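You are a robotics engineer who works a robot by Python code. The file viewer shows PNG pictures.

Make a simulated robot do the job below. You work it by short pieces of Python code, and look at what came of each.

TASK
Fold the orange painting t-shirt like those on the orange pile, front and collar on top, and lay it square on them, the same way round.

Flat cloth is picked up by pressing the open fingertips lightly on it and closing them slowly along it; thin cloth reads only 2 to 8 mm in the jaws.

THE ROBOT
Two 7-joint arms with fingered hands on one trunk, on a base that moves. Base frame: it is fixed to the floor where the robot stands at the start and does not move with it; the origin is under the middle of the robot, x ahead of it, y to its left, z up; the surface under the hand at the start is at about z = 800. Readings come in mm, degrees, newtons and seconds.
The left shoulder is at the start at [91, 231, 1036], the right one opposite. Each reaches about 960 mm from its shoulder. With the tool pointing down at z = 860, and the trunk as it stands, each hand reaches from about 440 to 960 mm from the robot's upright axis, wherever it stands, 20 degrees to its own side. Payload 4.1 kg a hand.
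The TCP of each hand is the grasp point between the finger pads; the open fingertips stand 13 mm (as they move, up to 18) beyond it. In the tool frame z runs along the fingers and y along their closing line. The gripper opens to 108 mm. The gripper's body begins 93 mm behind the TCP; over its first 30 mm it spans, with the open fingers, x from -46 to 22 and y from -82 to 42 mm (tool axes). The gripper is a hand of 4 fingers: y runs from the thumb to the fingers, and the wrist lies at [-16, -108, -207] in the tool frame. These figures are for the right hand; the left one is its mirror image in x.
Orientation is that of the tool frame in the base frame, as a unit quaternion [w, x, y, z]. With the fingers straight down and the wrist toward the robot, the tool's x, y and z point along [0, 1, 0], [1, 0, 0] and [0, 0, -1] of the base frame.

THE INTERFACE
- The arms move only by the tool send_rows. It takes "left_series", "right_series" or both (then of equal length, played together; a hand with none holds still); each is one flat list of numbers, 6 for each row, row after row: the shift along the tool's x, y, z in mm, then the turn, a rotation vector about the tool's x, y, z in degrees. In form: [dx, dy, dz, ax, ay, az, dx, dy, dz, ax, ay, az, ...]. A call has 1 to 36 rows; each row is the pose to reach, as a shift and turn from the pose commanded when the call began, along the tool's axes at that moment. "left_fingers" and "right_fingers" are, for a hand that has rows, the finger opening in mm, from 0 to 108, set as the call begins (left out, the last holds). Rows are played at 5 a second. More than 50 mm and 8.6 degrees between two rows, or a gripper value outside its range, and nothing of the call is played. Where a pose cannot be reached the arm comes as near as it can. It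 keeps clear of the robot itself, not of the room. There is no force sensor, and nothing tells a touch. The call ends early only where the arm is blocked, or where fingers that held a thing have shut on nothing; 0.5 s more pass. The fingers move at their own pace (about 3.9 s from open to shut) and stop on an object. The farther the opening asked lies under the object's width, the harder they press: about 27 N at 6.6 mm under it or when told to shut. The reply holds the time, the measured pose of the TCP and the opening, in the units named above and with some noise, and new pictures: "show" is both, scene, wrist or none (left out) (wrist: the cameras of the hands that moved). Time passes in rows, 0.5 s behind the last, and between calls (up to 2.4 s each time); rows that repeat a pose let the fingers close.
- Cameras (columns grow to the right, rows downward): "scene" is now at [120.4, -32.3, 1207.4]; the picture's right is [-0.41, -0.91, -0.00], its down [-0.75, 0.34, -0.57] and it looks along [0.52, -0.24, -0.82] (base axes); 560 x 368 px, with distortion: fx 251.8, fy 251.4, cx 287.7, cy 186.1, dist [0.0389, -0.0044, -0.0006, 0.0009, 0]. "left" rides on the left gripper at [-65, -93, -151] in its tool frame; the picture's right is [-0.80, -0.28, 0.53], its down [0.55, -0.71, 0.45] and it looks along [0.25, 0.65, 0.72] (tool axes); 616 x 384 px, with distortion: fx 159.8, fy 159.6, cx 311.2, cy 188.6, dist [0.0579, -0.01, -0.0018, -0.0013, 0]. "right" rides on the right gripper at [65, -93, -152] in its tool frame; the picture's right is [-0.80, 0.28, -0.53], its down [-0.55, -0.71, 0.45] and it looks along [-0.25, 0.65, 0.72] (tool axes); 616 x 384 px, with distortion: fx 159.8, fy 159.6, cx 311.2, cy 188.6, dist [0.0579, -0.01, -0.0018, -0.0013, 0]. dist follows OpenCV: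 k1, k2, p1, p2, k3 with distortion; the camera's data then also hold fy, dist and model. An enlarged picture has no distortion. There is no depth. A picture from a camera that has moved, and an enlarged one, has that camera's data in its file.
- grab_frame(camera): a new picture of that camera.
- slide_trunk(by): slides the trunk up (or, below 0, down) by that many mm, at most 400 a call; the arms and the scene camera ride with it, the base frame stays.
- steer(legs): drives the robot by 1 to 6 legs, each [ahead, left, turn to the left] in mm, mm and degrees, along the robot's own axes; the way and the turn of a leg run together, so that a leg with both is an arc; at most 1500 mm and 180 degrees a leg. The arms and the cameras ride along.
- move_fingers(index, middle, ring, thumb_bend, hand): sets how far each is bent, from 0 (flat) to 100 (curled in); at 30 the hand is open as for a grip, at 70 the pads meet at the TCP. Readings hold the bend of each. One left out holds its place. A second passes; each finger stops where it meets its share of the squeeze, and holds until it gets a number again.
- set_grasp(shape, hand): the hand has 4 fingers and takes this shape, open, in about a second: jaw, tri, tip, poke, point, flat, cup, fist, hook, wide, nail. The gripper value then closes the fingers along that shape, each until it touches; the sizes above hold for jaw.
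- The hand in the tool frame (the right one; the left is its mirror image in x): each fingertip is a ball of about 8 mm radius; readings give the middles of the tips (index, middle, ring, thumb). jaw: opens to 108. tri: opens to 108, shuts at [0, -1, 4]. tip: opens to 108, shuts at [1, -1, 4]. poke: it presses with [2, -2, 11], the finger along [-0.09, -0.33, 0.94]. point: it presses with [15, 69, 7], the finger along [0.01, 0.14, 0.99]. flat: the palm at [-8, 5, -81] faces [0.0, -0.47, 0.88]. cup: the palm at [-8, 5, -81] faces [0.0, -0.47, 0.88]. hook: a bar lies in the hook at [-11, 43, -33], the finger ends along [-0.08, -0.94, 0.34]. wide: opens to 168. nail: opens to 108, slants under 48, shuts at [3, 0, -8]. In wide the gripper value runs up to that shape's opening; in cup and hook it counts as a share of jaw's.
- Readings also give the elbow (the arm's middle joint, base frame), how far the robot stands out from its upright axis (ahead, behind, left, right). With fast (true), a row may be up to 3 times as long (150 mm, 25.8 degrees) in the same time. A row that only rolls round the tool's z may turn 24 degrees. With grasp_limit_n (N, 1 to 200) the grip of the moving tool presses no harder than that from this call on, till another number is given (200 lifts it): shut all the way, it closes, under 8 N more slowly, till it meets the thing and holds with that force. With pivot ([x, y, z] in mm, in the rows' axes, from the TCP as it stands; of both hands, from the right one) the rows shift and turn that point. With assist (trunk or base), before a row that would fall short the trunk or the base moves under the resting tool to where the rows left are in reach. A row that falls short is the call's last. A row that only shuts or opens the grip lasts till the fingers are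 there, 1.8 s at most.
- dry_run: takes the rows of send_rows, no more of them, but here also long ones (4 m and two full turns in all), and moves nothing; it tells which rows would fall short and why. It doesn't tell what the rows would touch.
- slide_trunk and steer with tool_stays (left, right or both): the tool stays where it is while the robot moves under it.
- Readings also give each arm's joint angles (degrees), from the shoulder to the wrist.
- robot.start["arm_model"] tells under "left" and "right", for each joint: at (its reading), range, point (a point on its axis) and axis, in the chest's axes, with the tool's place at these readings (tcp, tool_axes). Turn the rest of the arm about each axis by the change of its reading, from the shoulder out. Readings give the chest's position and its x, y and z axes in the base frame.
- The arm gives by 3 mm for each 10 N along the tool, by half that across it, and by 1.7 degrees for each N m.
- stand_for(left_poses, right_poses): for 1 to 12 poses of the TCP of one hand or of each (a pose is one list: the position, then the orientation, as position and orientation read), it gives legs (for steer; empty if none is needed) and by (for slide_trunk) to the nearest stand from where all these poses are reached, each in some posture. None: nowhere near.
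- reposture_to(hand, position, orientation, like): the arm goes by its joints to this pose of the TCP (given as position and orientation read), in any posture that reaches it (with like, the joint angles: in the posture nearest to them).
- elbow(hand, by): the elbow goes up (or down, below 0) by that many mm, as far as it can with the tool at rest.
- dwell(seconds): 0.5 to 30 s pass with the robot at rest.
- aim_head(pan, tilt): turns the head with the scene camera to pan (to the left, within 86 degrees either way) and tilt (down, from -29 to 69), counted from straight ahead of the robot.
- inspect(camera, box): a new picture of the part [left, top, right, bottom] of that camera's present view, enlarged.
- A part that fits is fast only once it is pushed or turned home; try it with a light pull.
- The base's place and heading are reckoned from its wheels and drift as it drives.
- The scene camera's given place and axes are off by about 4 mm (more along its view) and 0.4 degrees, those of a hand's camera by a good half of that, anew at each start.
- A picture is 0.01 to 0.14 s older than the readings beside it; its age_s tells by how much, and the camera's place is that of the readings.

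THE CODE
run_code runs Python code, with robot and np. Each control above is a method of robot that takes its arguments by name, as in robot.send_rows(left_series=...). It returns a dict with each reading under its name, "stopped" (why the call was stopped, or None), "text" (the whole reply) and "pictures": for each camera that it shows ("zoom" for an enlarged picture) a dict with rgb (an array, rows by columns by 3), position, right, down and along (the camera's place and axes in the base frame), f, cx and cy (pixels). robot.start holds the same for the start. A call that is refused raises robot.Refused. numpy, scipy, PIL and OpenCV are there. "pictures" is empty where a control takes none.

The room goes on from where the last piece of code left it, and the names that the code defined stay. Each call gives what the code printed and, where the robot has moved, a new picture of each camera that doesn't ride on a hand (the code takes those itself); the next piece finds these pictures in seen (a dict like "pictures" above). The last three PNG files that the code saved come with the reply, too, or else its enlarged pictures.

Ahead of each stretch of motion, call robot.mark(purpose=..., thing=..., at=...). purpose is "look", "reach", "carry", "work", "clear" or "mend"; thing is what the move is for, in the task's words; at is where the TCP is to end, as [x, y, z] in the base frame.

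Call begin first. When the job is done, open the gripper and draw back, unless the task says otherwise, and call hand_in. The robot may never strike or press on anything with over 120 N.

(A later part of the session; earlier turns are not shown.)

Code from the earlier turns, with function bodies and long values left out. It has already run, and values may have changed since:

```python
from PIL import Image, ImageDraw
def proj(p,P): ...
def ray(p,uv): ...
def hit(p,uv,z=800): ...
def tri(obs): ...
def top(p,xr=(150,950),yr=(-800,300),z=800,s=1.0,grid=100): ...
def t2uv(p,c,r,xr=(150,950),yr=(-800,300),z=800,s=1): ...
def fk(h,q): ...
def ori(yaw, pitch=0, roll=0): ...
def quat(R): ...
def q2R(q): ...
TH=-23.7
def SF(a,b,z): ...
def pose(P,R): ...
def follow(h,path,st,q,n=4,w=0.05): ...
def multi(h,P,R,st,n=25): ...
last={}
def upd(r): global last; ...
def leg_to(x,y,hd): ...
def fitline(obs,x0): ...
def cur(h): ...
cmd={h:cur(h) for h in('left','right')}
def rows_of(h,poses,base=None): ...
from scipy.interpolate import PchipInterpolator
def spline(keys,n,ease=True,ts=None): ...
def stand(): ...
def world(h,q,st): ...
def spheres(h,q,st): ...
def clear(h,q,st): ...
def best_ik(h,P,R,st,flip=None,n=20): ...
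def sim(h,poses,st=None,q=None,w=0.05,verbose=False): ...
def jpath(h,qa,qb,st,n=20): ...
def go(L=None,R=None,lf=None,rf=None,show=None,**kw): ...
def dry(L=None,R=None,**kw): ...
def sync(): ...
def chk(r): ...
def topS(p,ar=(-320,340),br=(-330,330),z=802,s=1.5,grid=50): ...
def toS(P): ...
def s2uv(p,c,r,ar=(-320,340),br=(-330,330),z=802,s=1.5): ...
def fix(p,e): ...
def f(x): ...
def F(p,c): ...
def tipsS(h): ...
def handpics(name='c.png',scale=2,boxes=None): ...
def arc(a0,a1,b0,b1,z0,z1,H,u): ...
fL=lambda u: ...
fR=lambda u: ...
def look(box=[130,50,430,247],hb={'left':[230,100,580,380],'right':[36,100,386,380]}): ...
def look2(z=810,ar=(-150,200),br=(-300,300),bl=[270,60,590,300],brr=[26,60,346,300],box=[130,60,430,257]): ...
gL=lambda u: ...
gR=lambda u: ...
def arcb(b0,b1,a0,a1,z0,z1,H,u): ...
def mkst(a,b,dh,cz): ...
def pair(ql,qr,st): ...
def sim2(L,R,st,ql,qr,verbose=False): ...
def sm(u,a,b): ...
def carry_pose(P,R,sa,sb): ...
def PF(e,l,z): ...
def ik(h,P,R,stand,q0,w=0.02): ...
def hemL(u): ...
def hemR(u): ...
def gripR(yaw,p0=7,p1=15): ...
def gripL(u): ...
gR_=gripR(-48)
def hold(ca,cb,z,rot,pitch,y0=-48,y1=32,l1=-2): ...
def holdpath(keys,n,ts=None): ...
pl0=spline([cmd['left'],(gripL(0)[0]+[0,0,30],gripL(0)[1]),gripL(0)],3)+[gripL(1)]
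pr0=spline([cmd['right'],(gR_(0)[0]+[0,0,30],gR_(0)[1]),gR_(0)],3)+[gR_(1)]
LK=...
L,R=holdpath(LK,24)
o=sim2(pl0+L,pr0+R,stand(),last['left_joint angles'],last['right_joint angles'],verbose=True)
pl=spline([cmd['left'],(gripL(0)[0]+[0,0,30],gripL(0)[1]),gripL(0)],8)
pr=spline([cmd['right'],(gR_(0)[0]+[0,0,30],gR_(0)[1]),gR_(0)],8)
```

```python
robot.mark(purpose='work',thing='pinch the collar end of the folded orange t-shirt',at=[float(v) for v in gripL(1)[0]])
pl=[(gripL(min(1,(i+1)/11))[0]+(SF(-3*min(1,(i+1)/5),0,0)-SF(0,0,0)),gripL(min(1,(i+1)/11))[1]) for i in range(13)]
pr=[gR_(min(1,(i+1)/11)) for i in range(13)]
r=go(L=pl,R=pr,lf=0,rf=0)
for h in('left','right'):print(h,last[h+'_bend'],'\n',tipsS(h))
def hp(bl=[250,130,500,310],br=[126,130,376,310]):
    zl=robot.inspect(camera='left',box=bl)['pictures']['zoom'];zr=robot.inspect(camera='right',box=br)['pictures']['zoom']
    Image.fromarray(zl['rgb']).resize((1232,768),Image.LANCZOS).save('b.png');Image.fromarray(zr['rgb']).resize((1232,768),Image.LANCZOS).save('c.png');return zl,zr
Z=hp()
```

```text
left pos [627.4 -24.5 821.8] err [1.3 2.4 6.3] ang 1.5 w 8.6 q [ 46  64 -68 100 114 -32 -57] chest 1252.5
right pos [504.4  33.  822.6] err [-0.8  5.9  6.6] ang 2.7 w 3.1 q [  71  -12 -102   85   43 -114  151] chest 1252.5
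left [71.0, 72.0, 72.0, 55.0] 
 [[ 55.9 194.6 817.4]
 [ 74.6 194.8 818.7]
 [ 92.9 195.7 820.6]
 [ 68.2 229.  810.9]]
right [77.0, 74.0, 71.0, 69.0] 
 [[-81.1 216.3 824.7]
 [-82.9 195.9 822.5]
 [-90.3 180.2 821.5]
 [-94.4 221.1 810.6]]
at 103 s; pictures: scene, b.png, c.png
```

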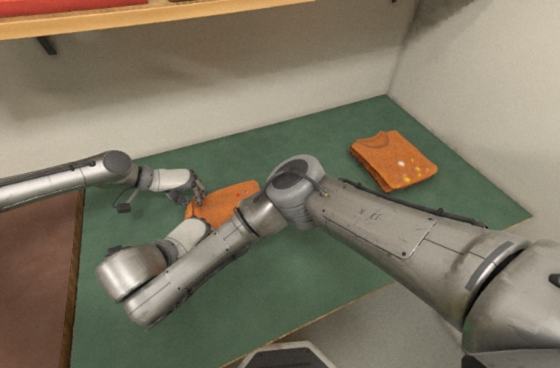

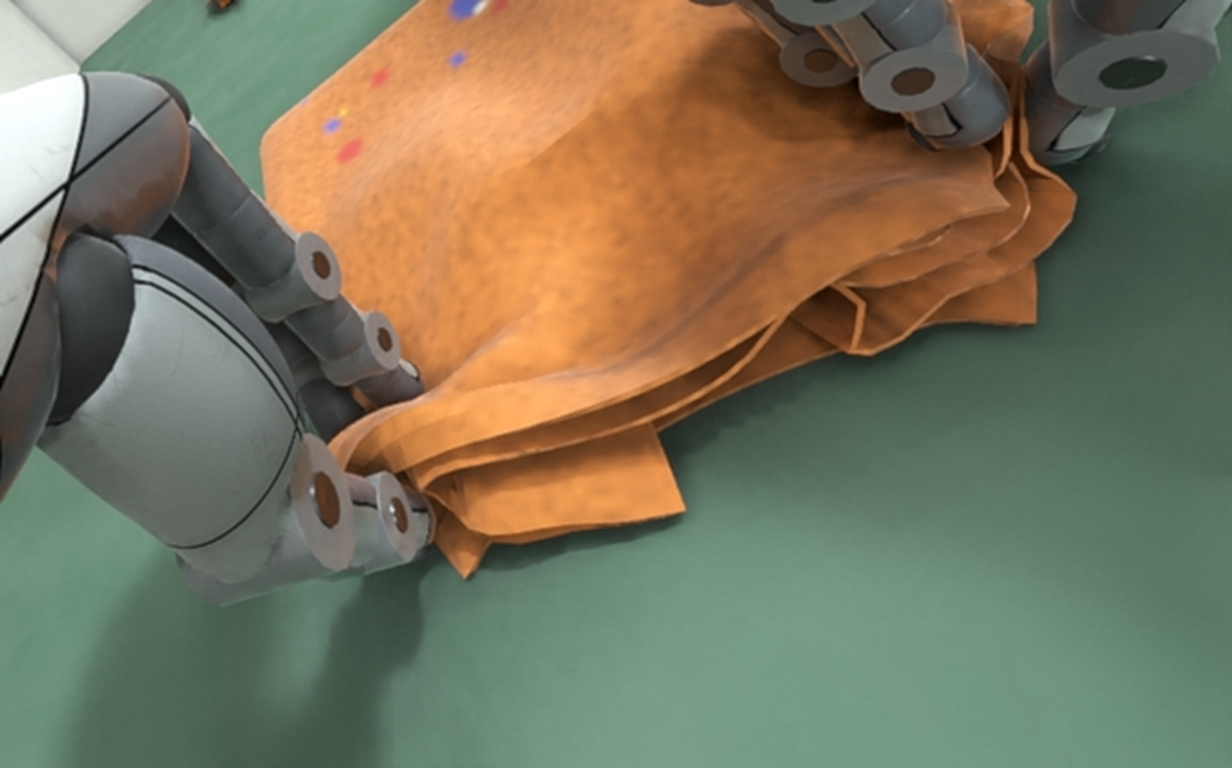

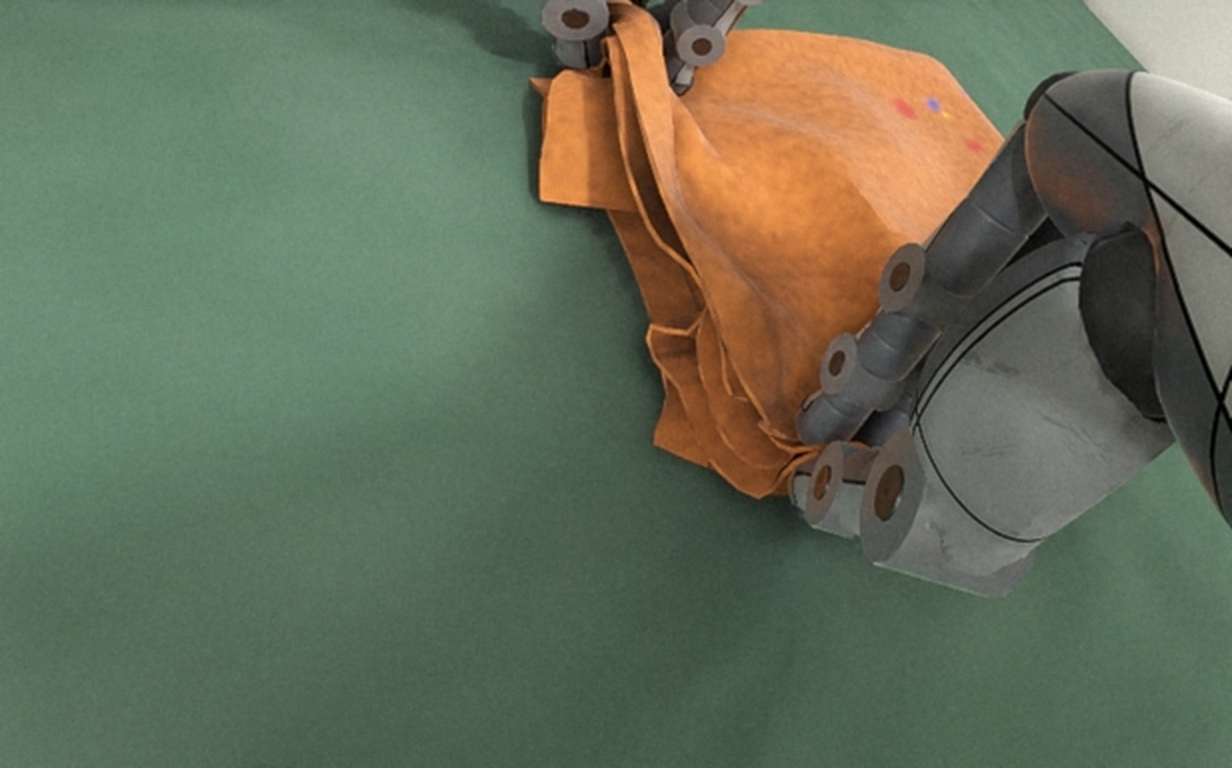

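```python
zl,zr=F(Z[0],'left'),F(Z[1],'right')
def px(u,v):return (u/2-0.25,v/2-0.25)
for nm,a,b in(('far collar tip',(467,578),(530,79)),('near collar tip',(1036,323),(654,442)),('far flap corner',(686,512),(540,202))):
    X,e=tri([(zl,px(*a)),(zr,px(*b))]);print(nm,toS(X).round(1),np.round(e,1))
z1=robot.inspect(camera='left',box=[300,215,380,285])['pictures']['zoom'];z2=robot.inspect(camera='left',box=[420,120,500,215])['pictures']['zoom']
z3=robot.inspect(camera='right',box=[220,100,290,170])['pictures']['zoom'];z4=robot.inspect(camera='right',box=[250,200,330,270])['pictures']['zoom']
Image.fromarray(np.vstack([np.hstack([z1['rgb'],z2['rgb']]),np.hstack([z3['rgb'],z4['rgb']])])).save('a.png')
```

```text
far collar tip [ 58.9 240.2 805.9] [3. 3.]
near collar tip [-57.4 245.8 801.2] [0.9 0.9]
far flap corner [ 11.3 251.2 806.6] [0.8 0.8]
at 103 s; pictures: a.png
```

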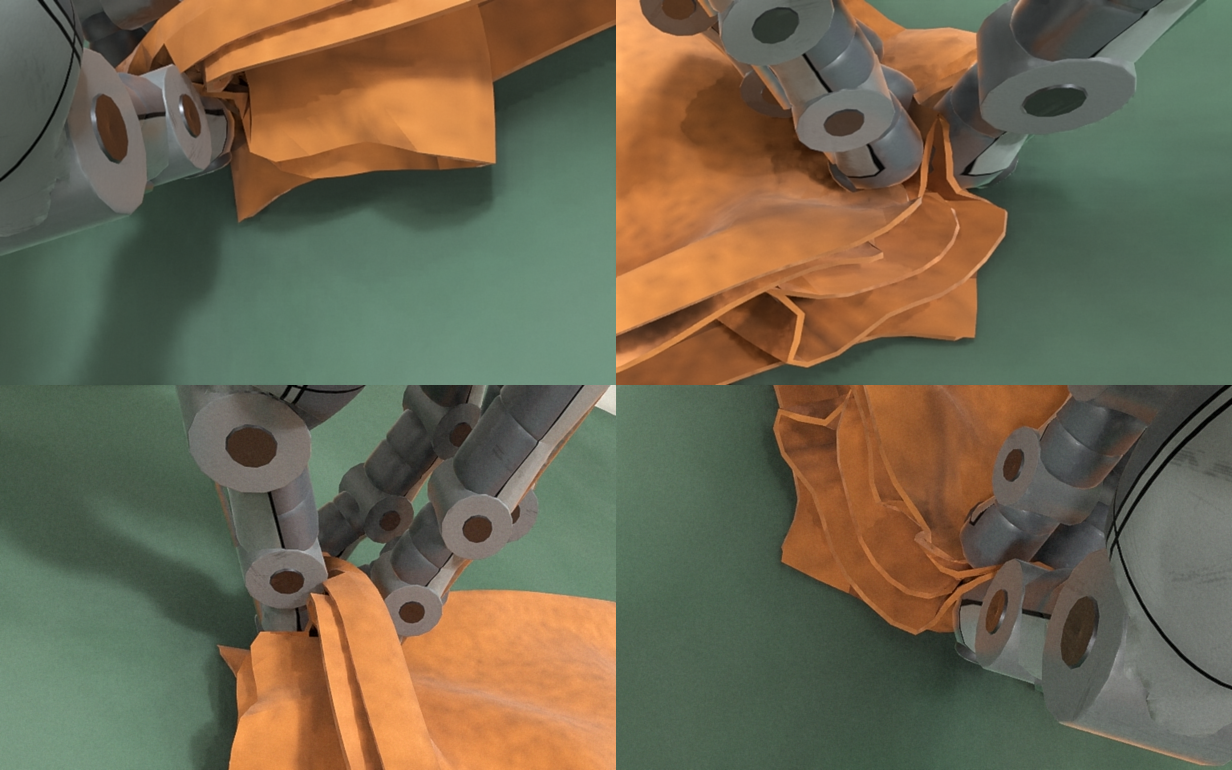

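```python
robot.mark(purpose='mend',thing='shallow pinch on the collar end of the orange t-shirt',at=[float(v) for v in SF(-76,200,818)])
pl=[(SF(65,193,z),ori(TH-90,p)) for z,p in((818,14),(820,13),(820,12),(820,12),(819.5,12),(819,12),(818.5,12),(818,12),(818,12),(818,12),(818,12),(818,12),(818,12),(818,12))]
pr=spline([cmd['right'],(SF(-73,200,822),ori(TH-48,15)),(SF(-76,201,822),ori(TH-48,15)),(SF(-76,201,817.5),ori(TH-48,7))],14,ease=False,ts=[0,0.2,0.72,1])
if dry(L=pl,R=pr):
    r=go(L=pl,R=pr,rf=46)
    for h in('left','right'):print(h,last[h+'_bend'],'\n',tipsS(h))
    Z=hp()
```

```text
every row is in reach
left pos [626.8 -27.2 819.8] err [ 0.7 -0.3  1.8] ang 0.5 w 0.0 q [ 48  64 -70 102 111 -31 -54] chest 1251.6
right pos [501.2  36.6 818.1] err [ 1.  -0.5  0.6] ang 0.4 w 47.7 q [  72  -11 -101   88   45 -112  152] chest 1251.6
left [71.0, 71.0, 72.0, 63.0] 
 [[ 57.7 193.  816.4]
 [ 73.5 191.  815.6]
 [ 93.5 193.1 818.6]
 [ 66.  208.5 813.3]]
right [53.0, 53.0, 53.0, 52.0] 
 [[-47.7 182.9 818.9]
 [-61.7 171.2 818.6]
 [-73.6 160.3 821.8]
 [-98.7 223.2 810.9]]
at 107 s; pictures: scene, b.png, c.png
```

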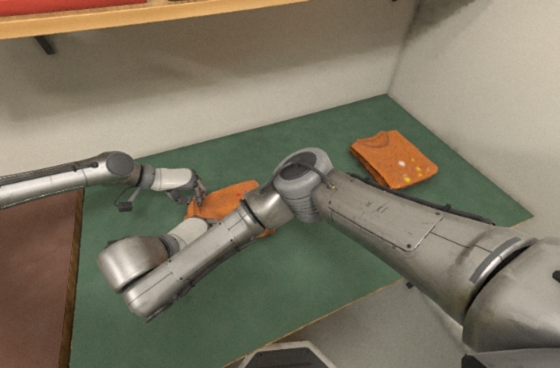

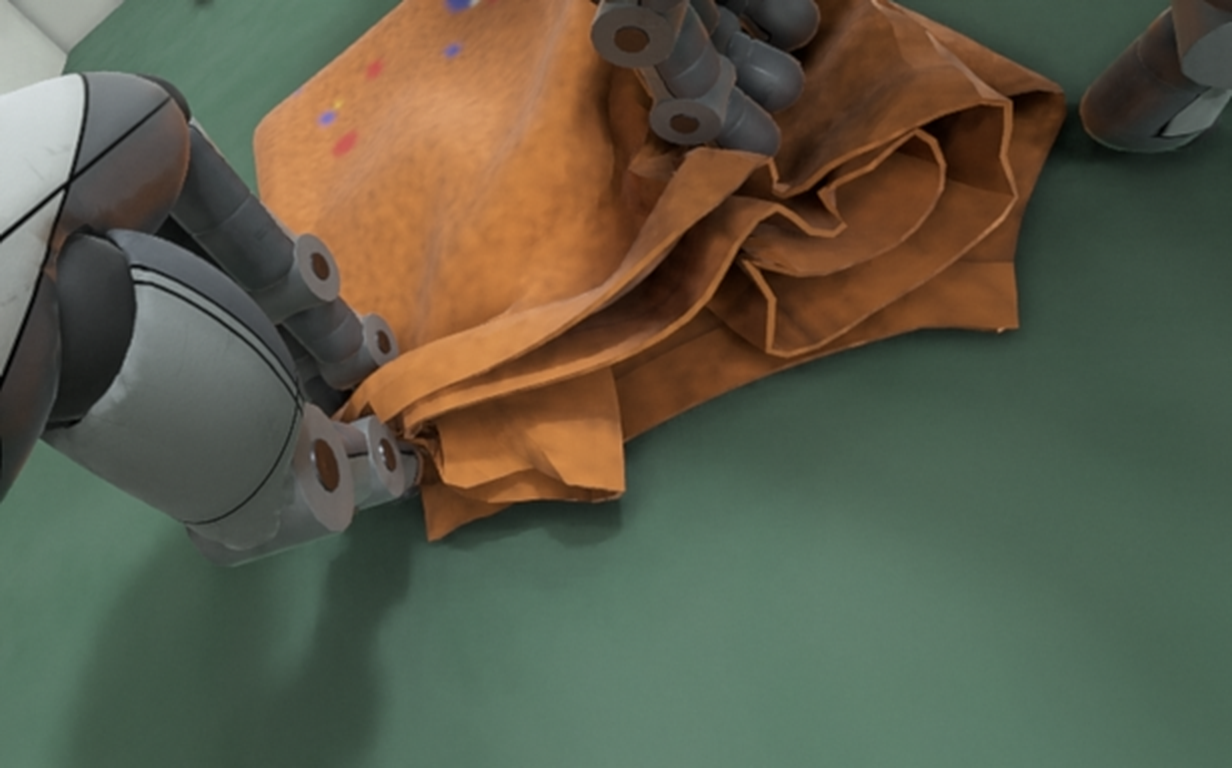

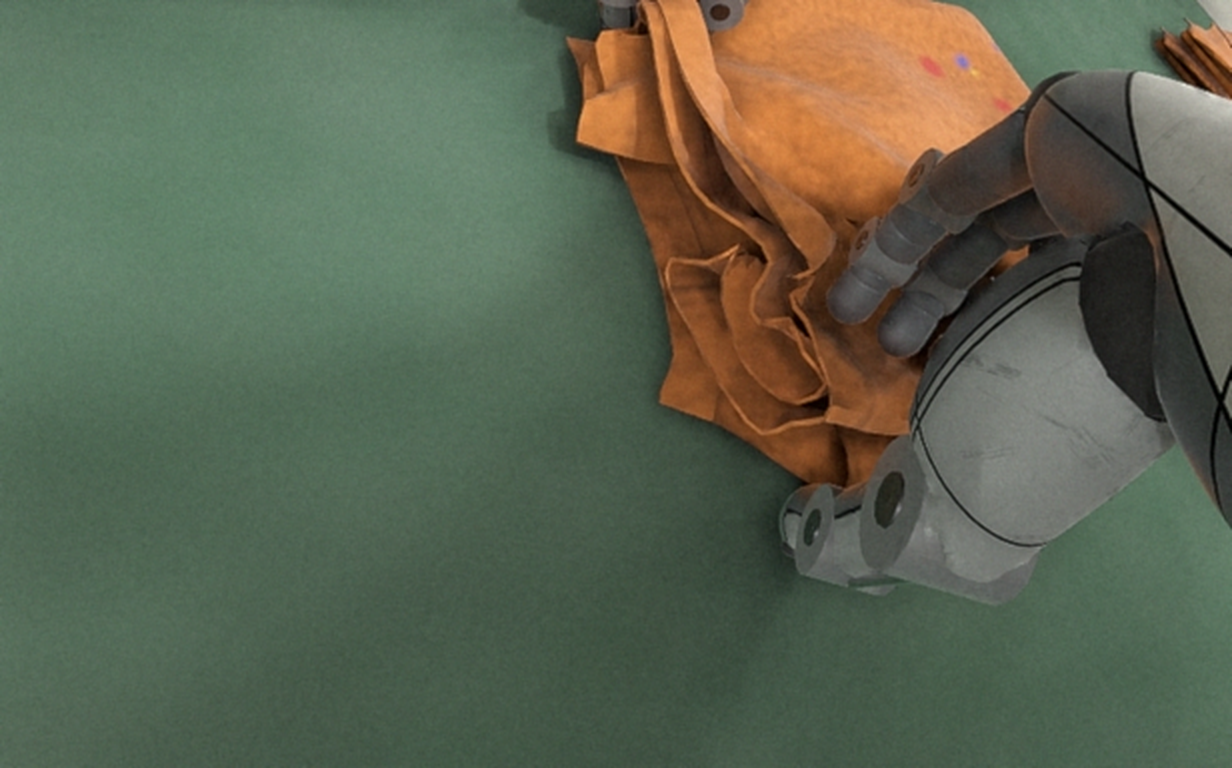

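```python
d=np.array([np.cos(np.radians(-48)),np.sin(np.radians(-48))])
pr=[(SF(*(np.array([-76,201])+23*min(1,(i+1)/9)*d),817.3-1.0*min(1,(i+1)/9)),ori(TH-48,7+2*min(1,(i+1)/9))) for i in range(12)]
r=go(R=pr,rf=0)
for h in('left','right'):print(h,last[h+'_bend'],'\n',tipsS(h))
Z=hp()
```

```text
right pos [508.3  15.6 818.8] err [0.9 0.3 2.5] ang 0.2 w 0.0 q [  72   -9 -102   88   44 -111  150] chest 1251.6
left [71.0, 71.0, 72.0, 63.0] 
 [[ 57.6 192.9 816.4]
 [ 73.4 191.  815.6]
 [ 93.4 193.  818.6]
 [ 65.9 208.4 813.3]]
right [70.0, 70.0, 71.0, 70.0] 
 [[-49.7 187.7 814.1]
 [-63.1 173.3 815.9]
 [-79.1 165.  817.3]
 [-67.7 193.  812.6]]
at 110 s; pictures: scene, b.png, c.png
```

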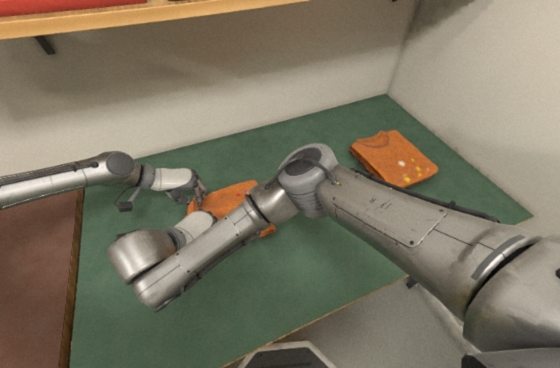

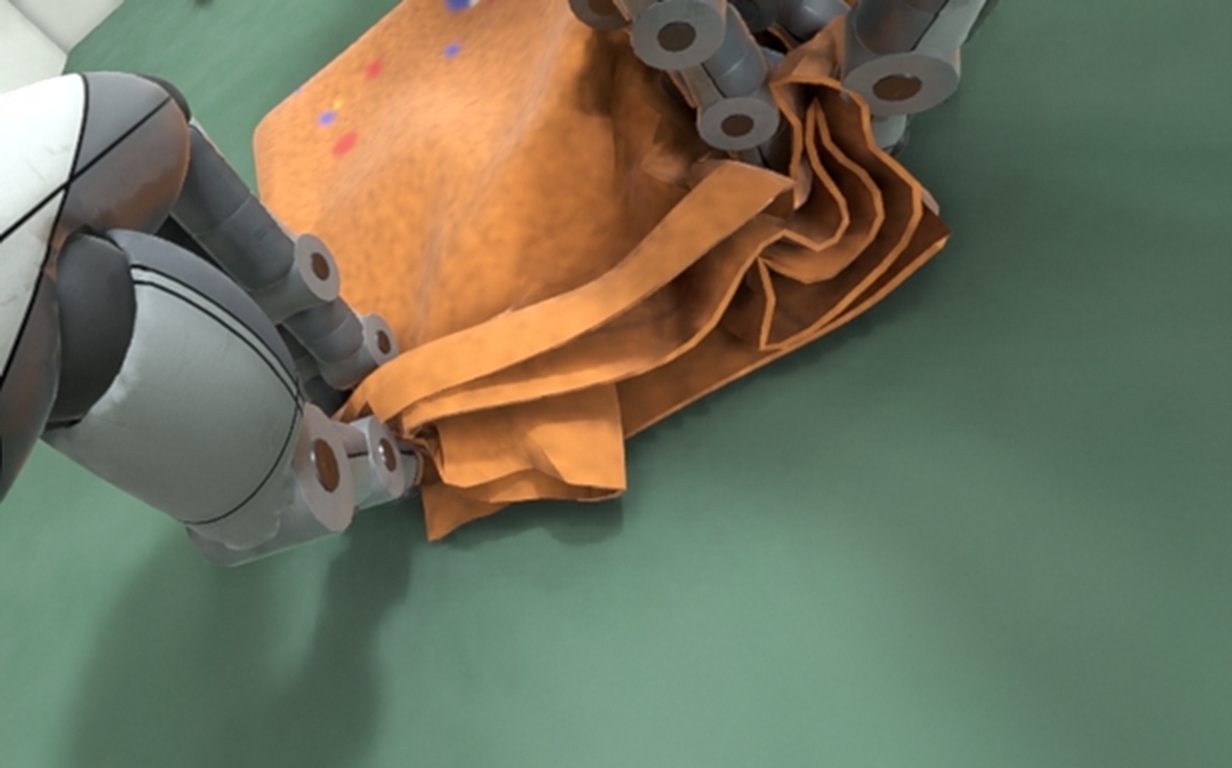

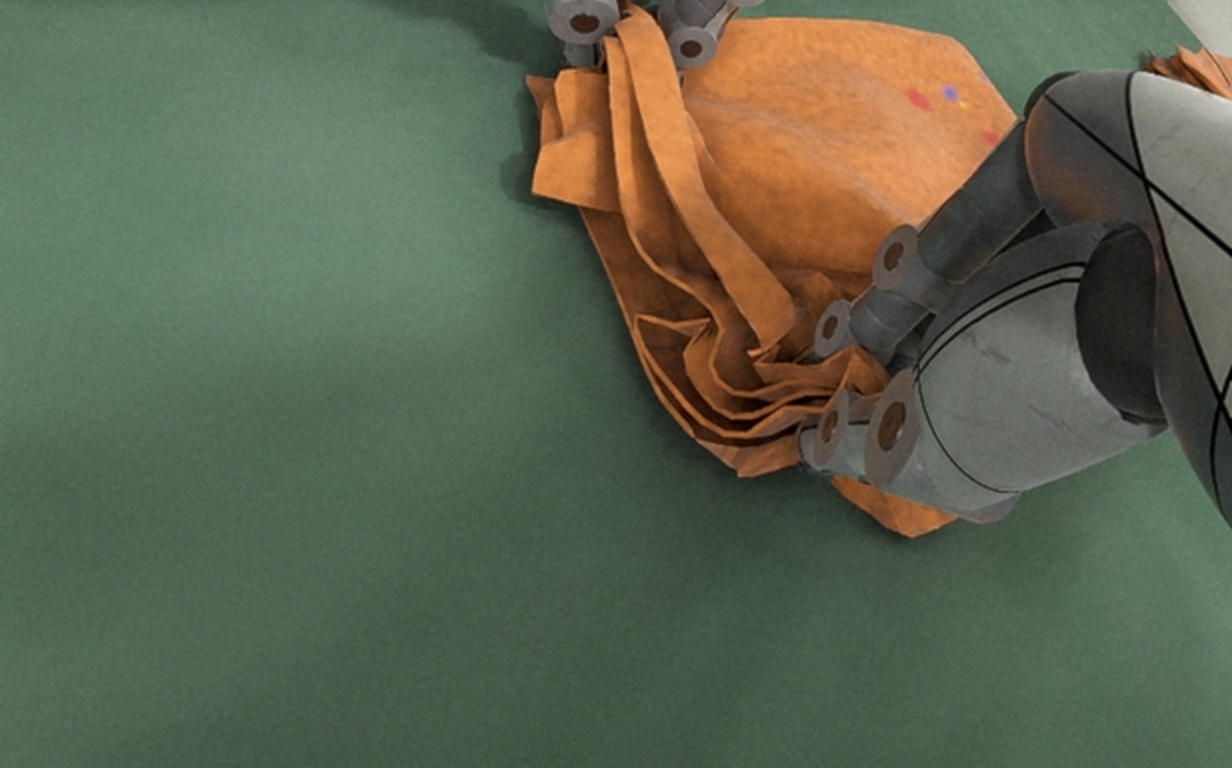

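```python
print(toS(cmd['left'][0]),toS(cmd['right'][0]))
def hold(ca,cb,z,rot,pitch,phi,y0=-48,y1=32,l1=-2,hs=62.8,off=4.5):
    t=np.radians(rot);d=np.array([np.cos(t),np.sin(t),0]);ph=np.radians(phi)
    f=np.cos(ph)*np.array([np.sin(t),-np.cos(t),0])-np.sin(ph)*np.array([0,0,1.])
    c=np.array([ca,cb,z]);l=c+hs*d-off*f;r=c-hs*d+off*f
    return (SF(*l),ori(TH-90+(l1+90)*rot/95.5,pitch+1)),(SF(*r),ori(TH+y0+(y1-y0)*rot/95.5,pitch-1))
LK=[(2.2,188.5,818,0,10.5,0),(2,178,850,0,11,12),(1,158,882,0,12,24)]
L,R=holdpath(LK,7)
robot.mark(purpose='carry',thing='folded orange t-shirt',at=[float(v) for v in PF(68,0,865)])
if dry(L=L,R=R):
    r=go(L=L,R=R)
    for h in('left','right'):print(h,last[h+'_bend'])
    Z=hp(bl=[250,120,550,360],br=[66,110,376,360])
```

```text
[ 65. 193. 818.] [-60.60999605 183.90766901 816.3       ]
every row is in reach
left pos [613.5 -55.1 884.3] err [ 0.9 -0.4  0.5] ang 0.3 w 0.0 q [ 55  66 -72 108 108 -30 -43] chest 1251.8
right pos [494.8 -12.2 879.7] err [ 0.5 -0.5 -0.5] ang 0.3 w 0.0 q [  80   -3  -99  100   51 -116  155] chest 1251.8
left [71.0, 71.0, 72.0, 64.0]
right [70.0, 70.0, 71.0, 70.0]
at 112 s; pictures: scene, b.png, c.png
```

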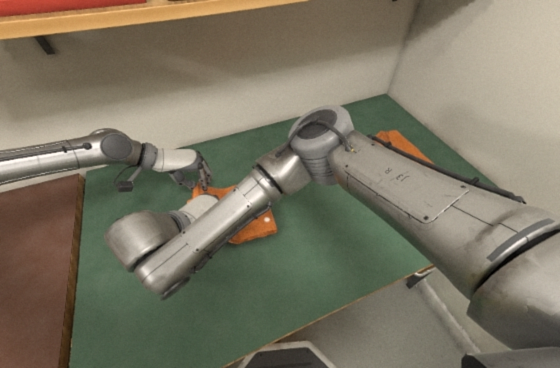

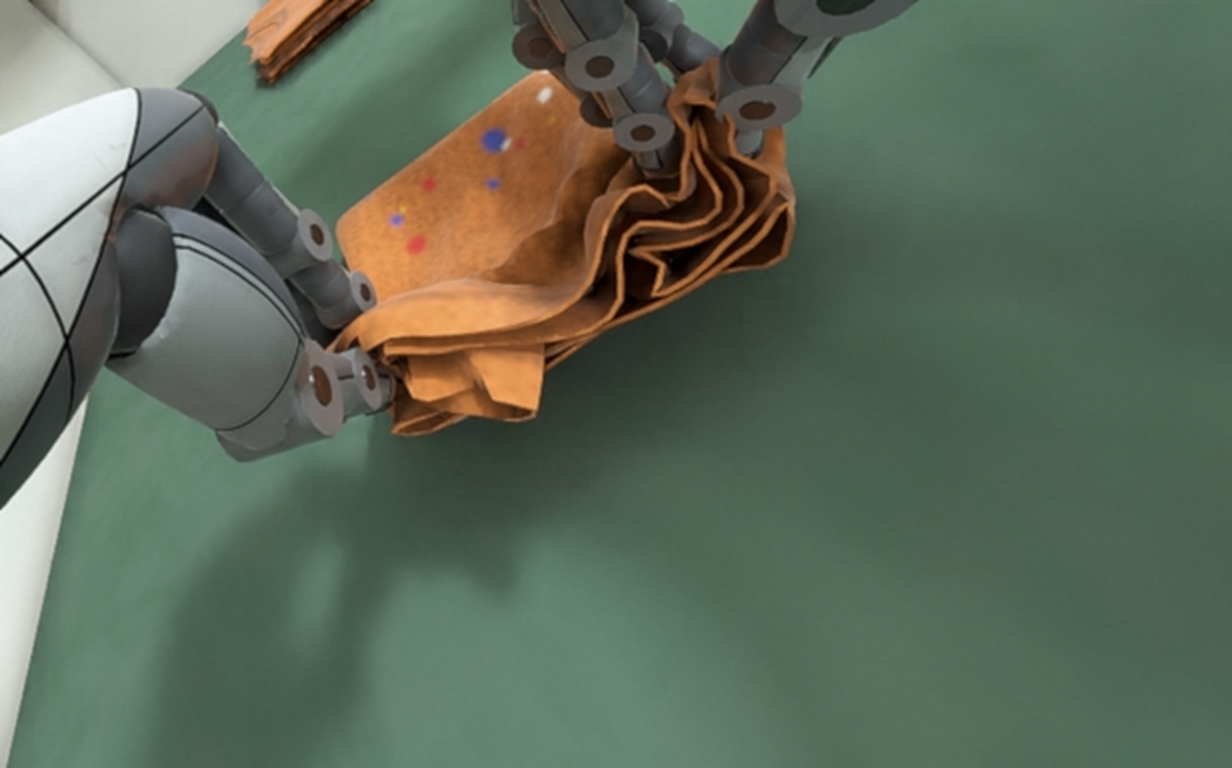

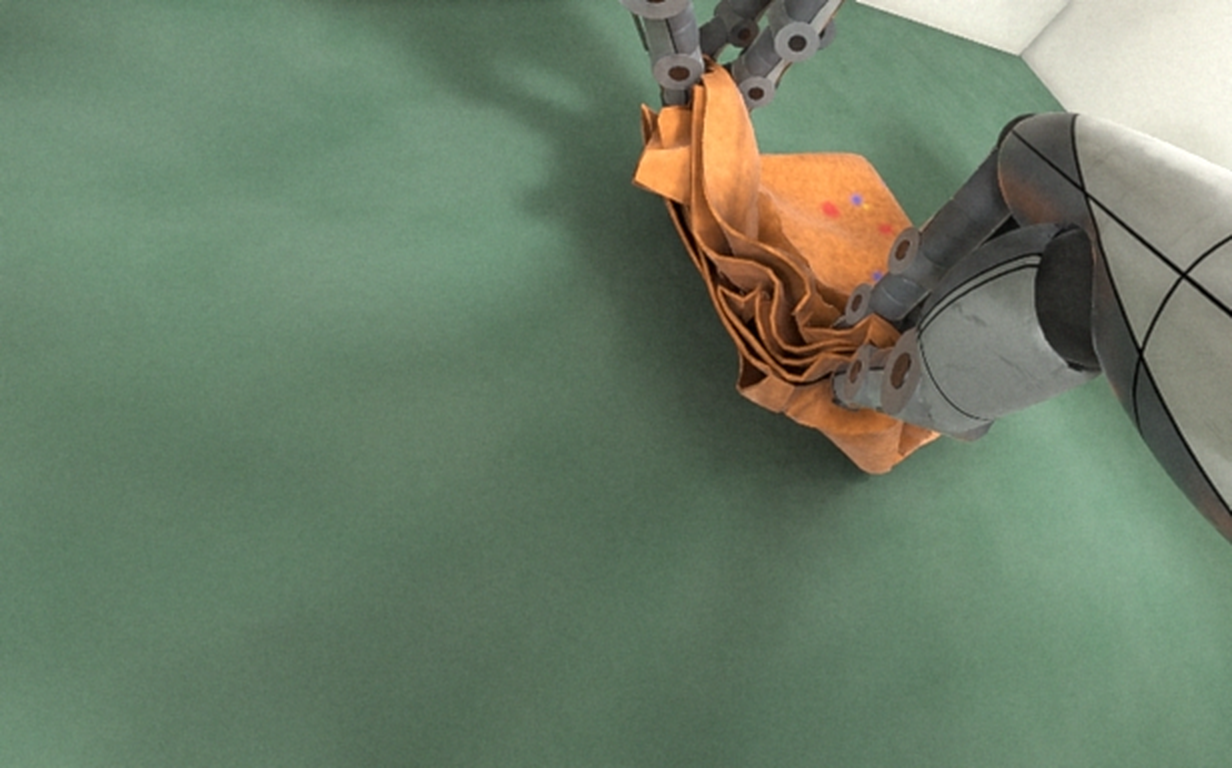

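```python
LK=[(1,158,882,0,12,24),(-5,100,948,5,14,50),(-20,25,1002,22,14,75),(-30,-45,1042,50,12,90),(-35,-100,1052,72,10,90)]
L,R=holdpath(LK,18)
dry(L=L,R=R)
o=sim2(L,R,stand(),last['left_joint angles'],last['right_joint angles'],verbose=True);print(o[2:])
ql,qr=o[:2]
for h,q in(('left',ql),('right',qr)):print(h,'elbow',toS(world(h,q,stand())[2][3]).round())
def placeK(e0=-100):
    ks=[]
    for e,z,p,ph in((-100,1052,5,90),(-100,1022,0,90),(-50,995,-6,110),(10,945,-14,135),(55,890,-22,165),(66,864,-24,180),(130,862,-3,180)):
        c=toS(PF(e,10,z));ks.append((c[0],c[1],z,95.5,p,ph))
    return ks
for a2,b2,d2 in((-570,-100,-12),(-560,-150,-8),(-580,-180,-5),(-600,-200,-10),(-560,-120,0)):
    s2=mkst(a2,b2,d2,stand()[3])
    Pl,Rl=carry_pose(*L[-1],stand(),s2);Pr,Rr=carry_pose(*R[-1],stand(),s2);c=toS((Pl+Pr)/2)
    K=[(c[0],c[1],1052,72+d2+14.9,10,90)]+placeK()
    L2_,R2_=holdpath(K,16)
    o2=sim2(L2_,R2_,s2,ql,qr);print((a2,b2,d2),c.round(),o2[2],o2[3],o2[4]['side'],o2[4]['shelf'],o2[0].round(),o2[1].round())
```

```text
every row is in reach
0 [ 55  66 -72 109 108 -30 -41] 0 [  93   -3 -106  104   63 -105  163] 0 (43, 'cam', 'cam')
1 [ 57  66 -73 110 106 -29 -38] 0 [  98   -2 -108  106   66 -101  166] 0 (43, 'cam', 'cam')
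2 [ 58  66 -74 112 103 -27 -33] 0 [ 100    0 -109  110   67 -100  166] 0 (44, 'cam', 'cam')
3 [ 60  66 -75 114  99 -26 -26] 0 [ 102    2 -109  114   67 -100  167] 0 (44, 'cam', 'cam')
4 [ 62  66 -76 116  92 -25 -17] 0 [ 103    6 -109  118   65 -100  166] 0 (44, 'cam', 'cam')
5 [ 61  66 -75 118  82 -25  -5] 0 [ 104   10 -109  123   63 -100  165] 0 (44, 'cam', 'cam')
6 [ 59  64 -71 120  69 -29   8] 0 [ 104   14 -110  128   59 -100  163] 0 (43, 'cam', 'cam')
7 [ 56  62 -67 123  58 -34  21] 0 [ 104   20 -111  133   54  -99  160] 0 (42, 'cam', 'cam')
8 [ 54  59 -64 125  49 -40  31] 0 [ 104   26 -113  137   47  -98  156] 0 (41, 'cam', 'cam')
9 [ 54  56 -62 127  42 -48  40] 0 [ 104   32 -116  141   40  -94  151] 0 (40, 'cam', 'cam')
10 [ 54  53 -62 129  36 -56  49] 0 [ 113   36 -127  143   33  -81  151] 1 (37, 'cam', 'cam')
11 [ 55  49 -61 130  32 -66  57] 0 [ 122   37 -141  143   23  -67  155] 1 (34, 'cam', 'cam')
12 [ 56  45 -61 131  29 -75  63] 0 [ 117   47 -138  143   17  -65  142] 0 (33, 'cam', 'cam')
13 [ 56  40 -61 131  26 -84  67] 0 [ 109   57 -130  143   15  -62  127] 0 (31, 'cam', 'cam')
14 [ 56  35 -60 130  24 -92  70] 0 [ 106   63 -128  141   14  -56  118] 0 (29, 'cam', 'cam')
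15 [ 59  33 -63 130  23 -96  76] 0 [ 105   67 -127  139   13  -49  112] 0 (28, 'cam', 'cam')
16 [ 65  33 -69 129  26 -98  85] 0 [ 105   70 -127  137   13  -43  107] 0 (26, 'cam', 'cam')
17 [ 72  34 -75 129  29 -98  94] 0 [ 104   72 -127  136   14  -38  103] 0 (25, 'cam', 'cam')
([0, 1], (25, 'cam', 'cam', 17), {'side': (226, 'upper', 'r', 17), 'back': (188, 'wrist', 'l', 0), 'shelf': (47, 'wrist', 'l', 6), 'table': (111, 'knuckle', 'r', 0)})
left elbow [ -30.  350. 1185.]
right elbow [-363. -439. 1408.]
(-570, -100, -12) [ -40. -304. 1052.] [0, 0] (-23, 'cam', 'cam', 12) (-26, 'upper', 'r', 2) (69, 'wrist', 'r', 11) [  82.    4. -101.   55.   56.  -60.   96.] [  78.   44. -100.   65.  113.  -29.  -19.]
(-560, -150, -8) [ -17. -316. 1052.] [0, 0] (-23, 'cam', 'cam', 12) (-78, 'upper', 'r', 3) (69, 'wrist', 'r', 11) [  83.    8. -102.   65.   53.  -60.   99.] [  82.   49. -111.   79.  100.  -19.    4.]
(-580, -180, -5) [ -29. -318. 1052.] [0, 0] (-23, 'cam', 'cam', 12) (-101, 'upper', 'r', 4) (70, 'wrist', 'r', 11) [  82.    7. -100.   61.   53.  -59.   94.] [  83.   49. -113.   79.   97.  -18.    9.]
(-600, -200, -10) [ -63. -385. 1052.] [0, 0] (-23, 'cam', 'cam', 11) (-105, 'upper', 'r', 2) (67, 'wrist', 'r', 10) [ 80.  16. -99.  67.  51. -59.  96.] [  82.   37. -106.   67.  105.  -25.   -1.]
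(-560, -120, 0) [ 1.000e+00 -2.090e+02  1.052e+03] [9, 0] (-23, 'cam', 'cam', 12) (-49, 'upper', 'r', 4) (67, 'wrist', 'r', 11) [  86.  -15. -108.   36.   69.  -52.   85.] [  80.   63. -112.   85.  100.  -16.    2.]
at 115 s; pictures: scene
```

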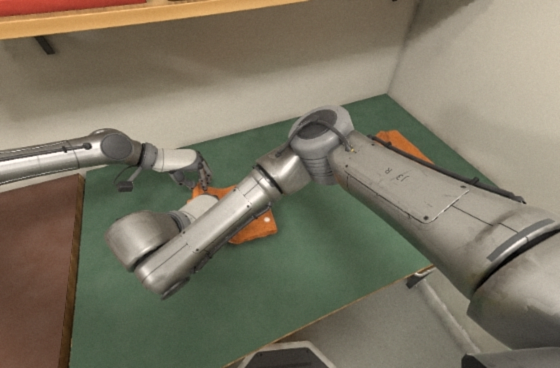

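```python
r=go(L=L,R=R)
for h in('left','right'):print(h,last[h+'_bend'],'elbow',toS(last[h+'_elbow']).round(),clear(h,last[h+'_joint angles'],stand()))
Z=hp(bl=[250,120,600,380],br=[26,110,376,380])
z=robot.inspect(camera='scene',box=[160,60,460,300])['pictures']['zoom'];Image.fromarray(z['rgb']).resize((1120,738),Image.LANCZOS).save('a.png')
```

```text
left pos [ 458.4 -207.7 1056.4] err [-0.1  0.4 -0.1] ang 0.3 w 0.0 q [  65   31  -68  129   25 -103   87] chest 1252.6
right pos [ 375.1 -301.6 1047.3] err [ 0.1  0.3 -0.2] ang 0.3 w 0.0 q [ 107   70 -130  136   12  -38  107] chest 1252.6
left [71.0, 71.0, 72.0, 65.0] elbow [ -46.  343. 1138.] {'side': (640, 'knuckle'), 'back': (296, 'upper'), 'shelf': (109, 'upper'), 'table': (271, 'upper')}
right [70.0, 70.0, 71.0, 70.0] elbow [-359. -437. 1417.] {'side': (232, 'upper'), 'back': (350, 'knuckle'), 'shelf': (176, 'hand'), 'table': (273, 'knuckle')}
at 125 s; pictures: scene, b.png, c.png, a.png
```

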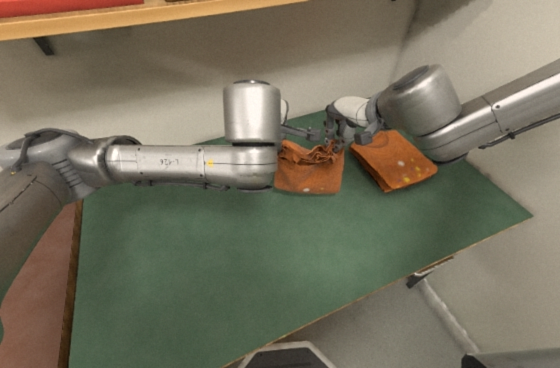

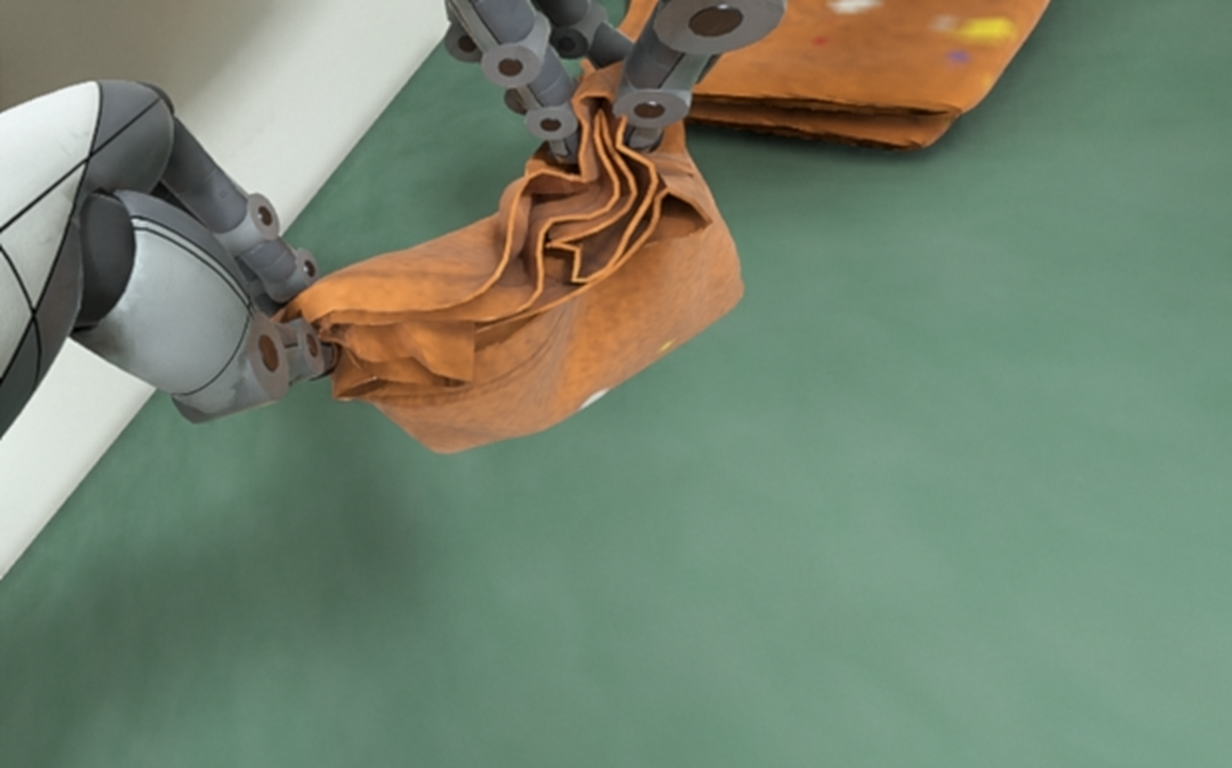

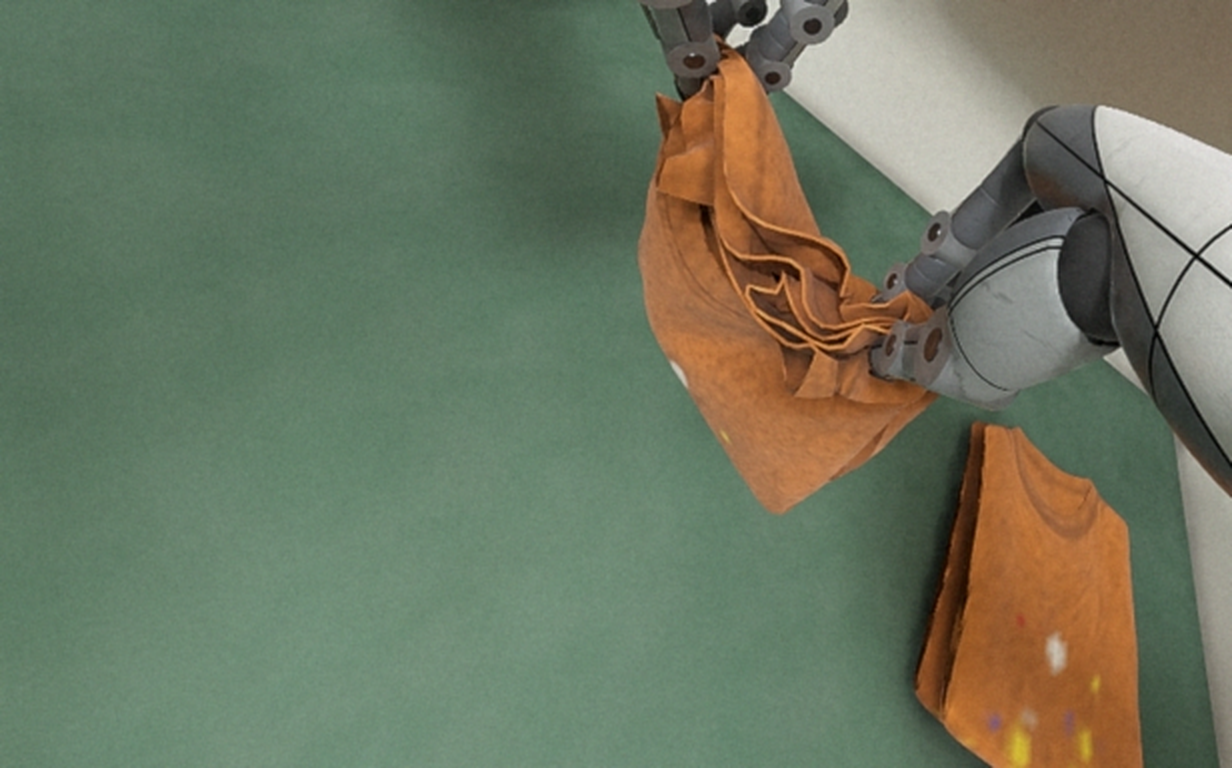

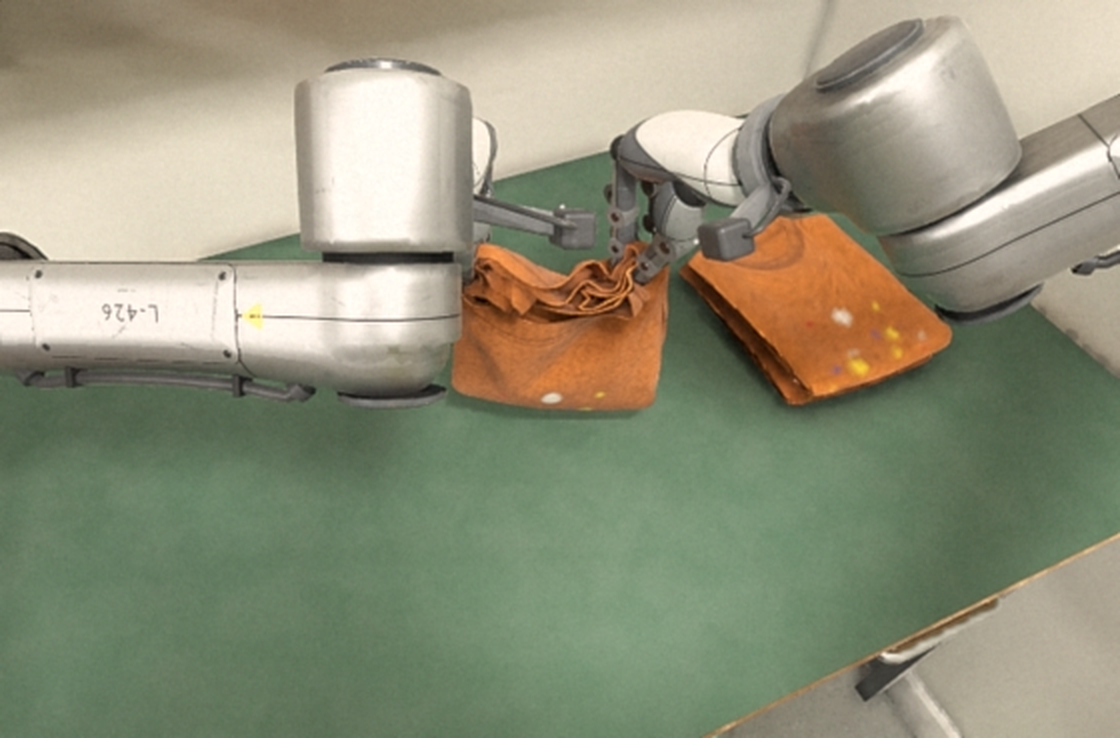

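```python
zl,zr,zs=F(Z[0],'left'),F(Z[1],'right'),F(z,'scene')
for nm,o in(('bottom left',[(zl,px(443,451)),(zs,px(457,388))]),('bottom right',[(zl,px(742,296)),(zr,px(780,512)),(zs,px(652,405))]),('white',[(zl,px(595,398)),(zr,px(679,374)),(zs,px(551,398))]),('yellow',[(zl,px(667,346)),(zr,px(725,437)),(zs,px(599,395))]),
            ('pile white',[(zr,px(1056,652)),(zs,px(842,317))]),('pile red',[(zl,px(821,40)),(zr,px(1020,620))])):
    X,e=tri(o);print(nm,toS(X).round(1),np.round(e,1))
print('TCP',toS(cur('left')[0]).round(1),toS(cur('right')[0]).round(1))
# elbow options
st=stand();qr=np.array(last['right_joint angles'],float);ql=np.array(last['left_joint angles'],float)
fam=[]
for j3 in range(-130,20,15):
    qr[2]=j3;qr,e1,e2=ik('right',*cmd['right'],st,qr,0.01)
    fam.append(qr.copy());print(qr.round(),round(e1+4*e2),toS(world('right',qr,st)[2][3]).round(),clear('right',qr,st)['side'],clear('right',qr,st)['table'])
```

```text
bottom left [ -6.4 -27.8 886.3] [0.7 0.7]
bottom right [ -66.5 -199.3  861.6] [1.1 1.1 0.9]
white [-57.7 -98.9 905.1] [2.  1.3 1.1]
yellow [ -67.3 -140.6  903.1] [1.7 1.1 1.1]
pile white [  -6.8 -464.5  825.5] [0.4 0.4]
pile red [ -10.  -414.7  837.9] [1. 1.]
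TCP [ -15.9  -40.  1056.4] [ -54.4 -159.4 1047.3]
[ 105.   72. -128.  136.   13.  -38.  104.] 0 [-362. -438. 1409.] (226, 'upper') (268, 'knuckle')
[ 103.   72. -126.  136.   14.  -38.  102.] 0 [-364. -441. 1405.] (224, 'upper') (268, 'knuckle')
[ 100.   73. -122.  136.   17.  -40.   99.] 0 [-367. -446. 1394.] (218, 'upper') (268, 'knuckle')
[  92.   74. -112.  137.   22.  -43.   92.] 0 [-374. -458. 1365.] (207, 'upper') (268, 'knuckle')
[ 80.  75. -96. 138.  28. -49.  82.] 0 [-382. -471. 1322.] (195, 'upper') (268, 'knuckle')
[ 66.  73. -79. 139.  33. -56.  73.] 0 [-390. -478. 1269.] (188, 'upper') (268, 'knuckle')
[ 54.  68. -62. 139.  37. -64.  64.] 0 [-395. -475. 1208.] (191, 'upper') (268, 'knuckle')
[ 43.  60. -47. 139.  39. -73.  55.] 0 [-396. -459. 1141.] (208, 'upper') (268, 'knuckle')
[ 36.  50. -35. 139.  39. -83.  46.] 0 [-393. -426. 1075.] (240, 'upper') (216, 'upper')
[ 31.  39. -26. 138.  36. -92.  36.] 0 [-384. -376. 1014.] (290, 'upper') (154, 'upper')
at 125 s; pictures: none, as the robot has not moved
```

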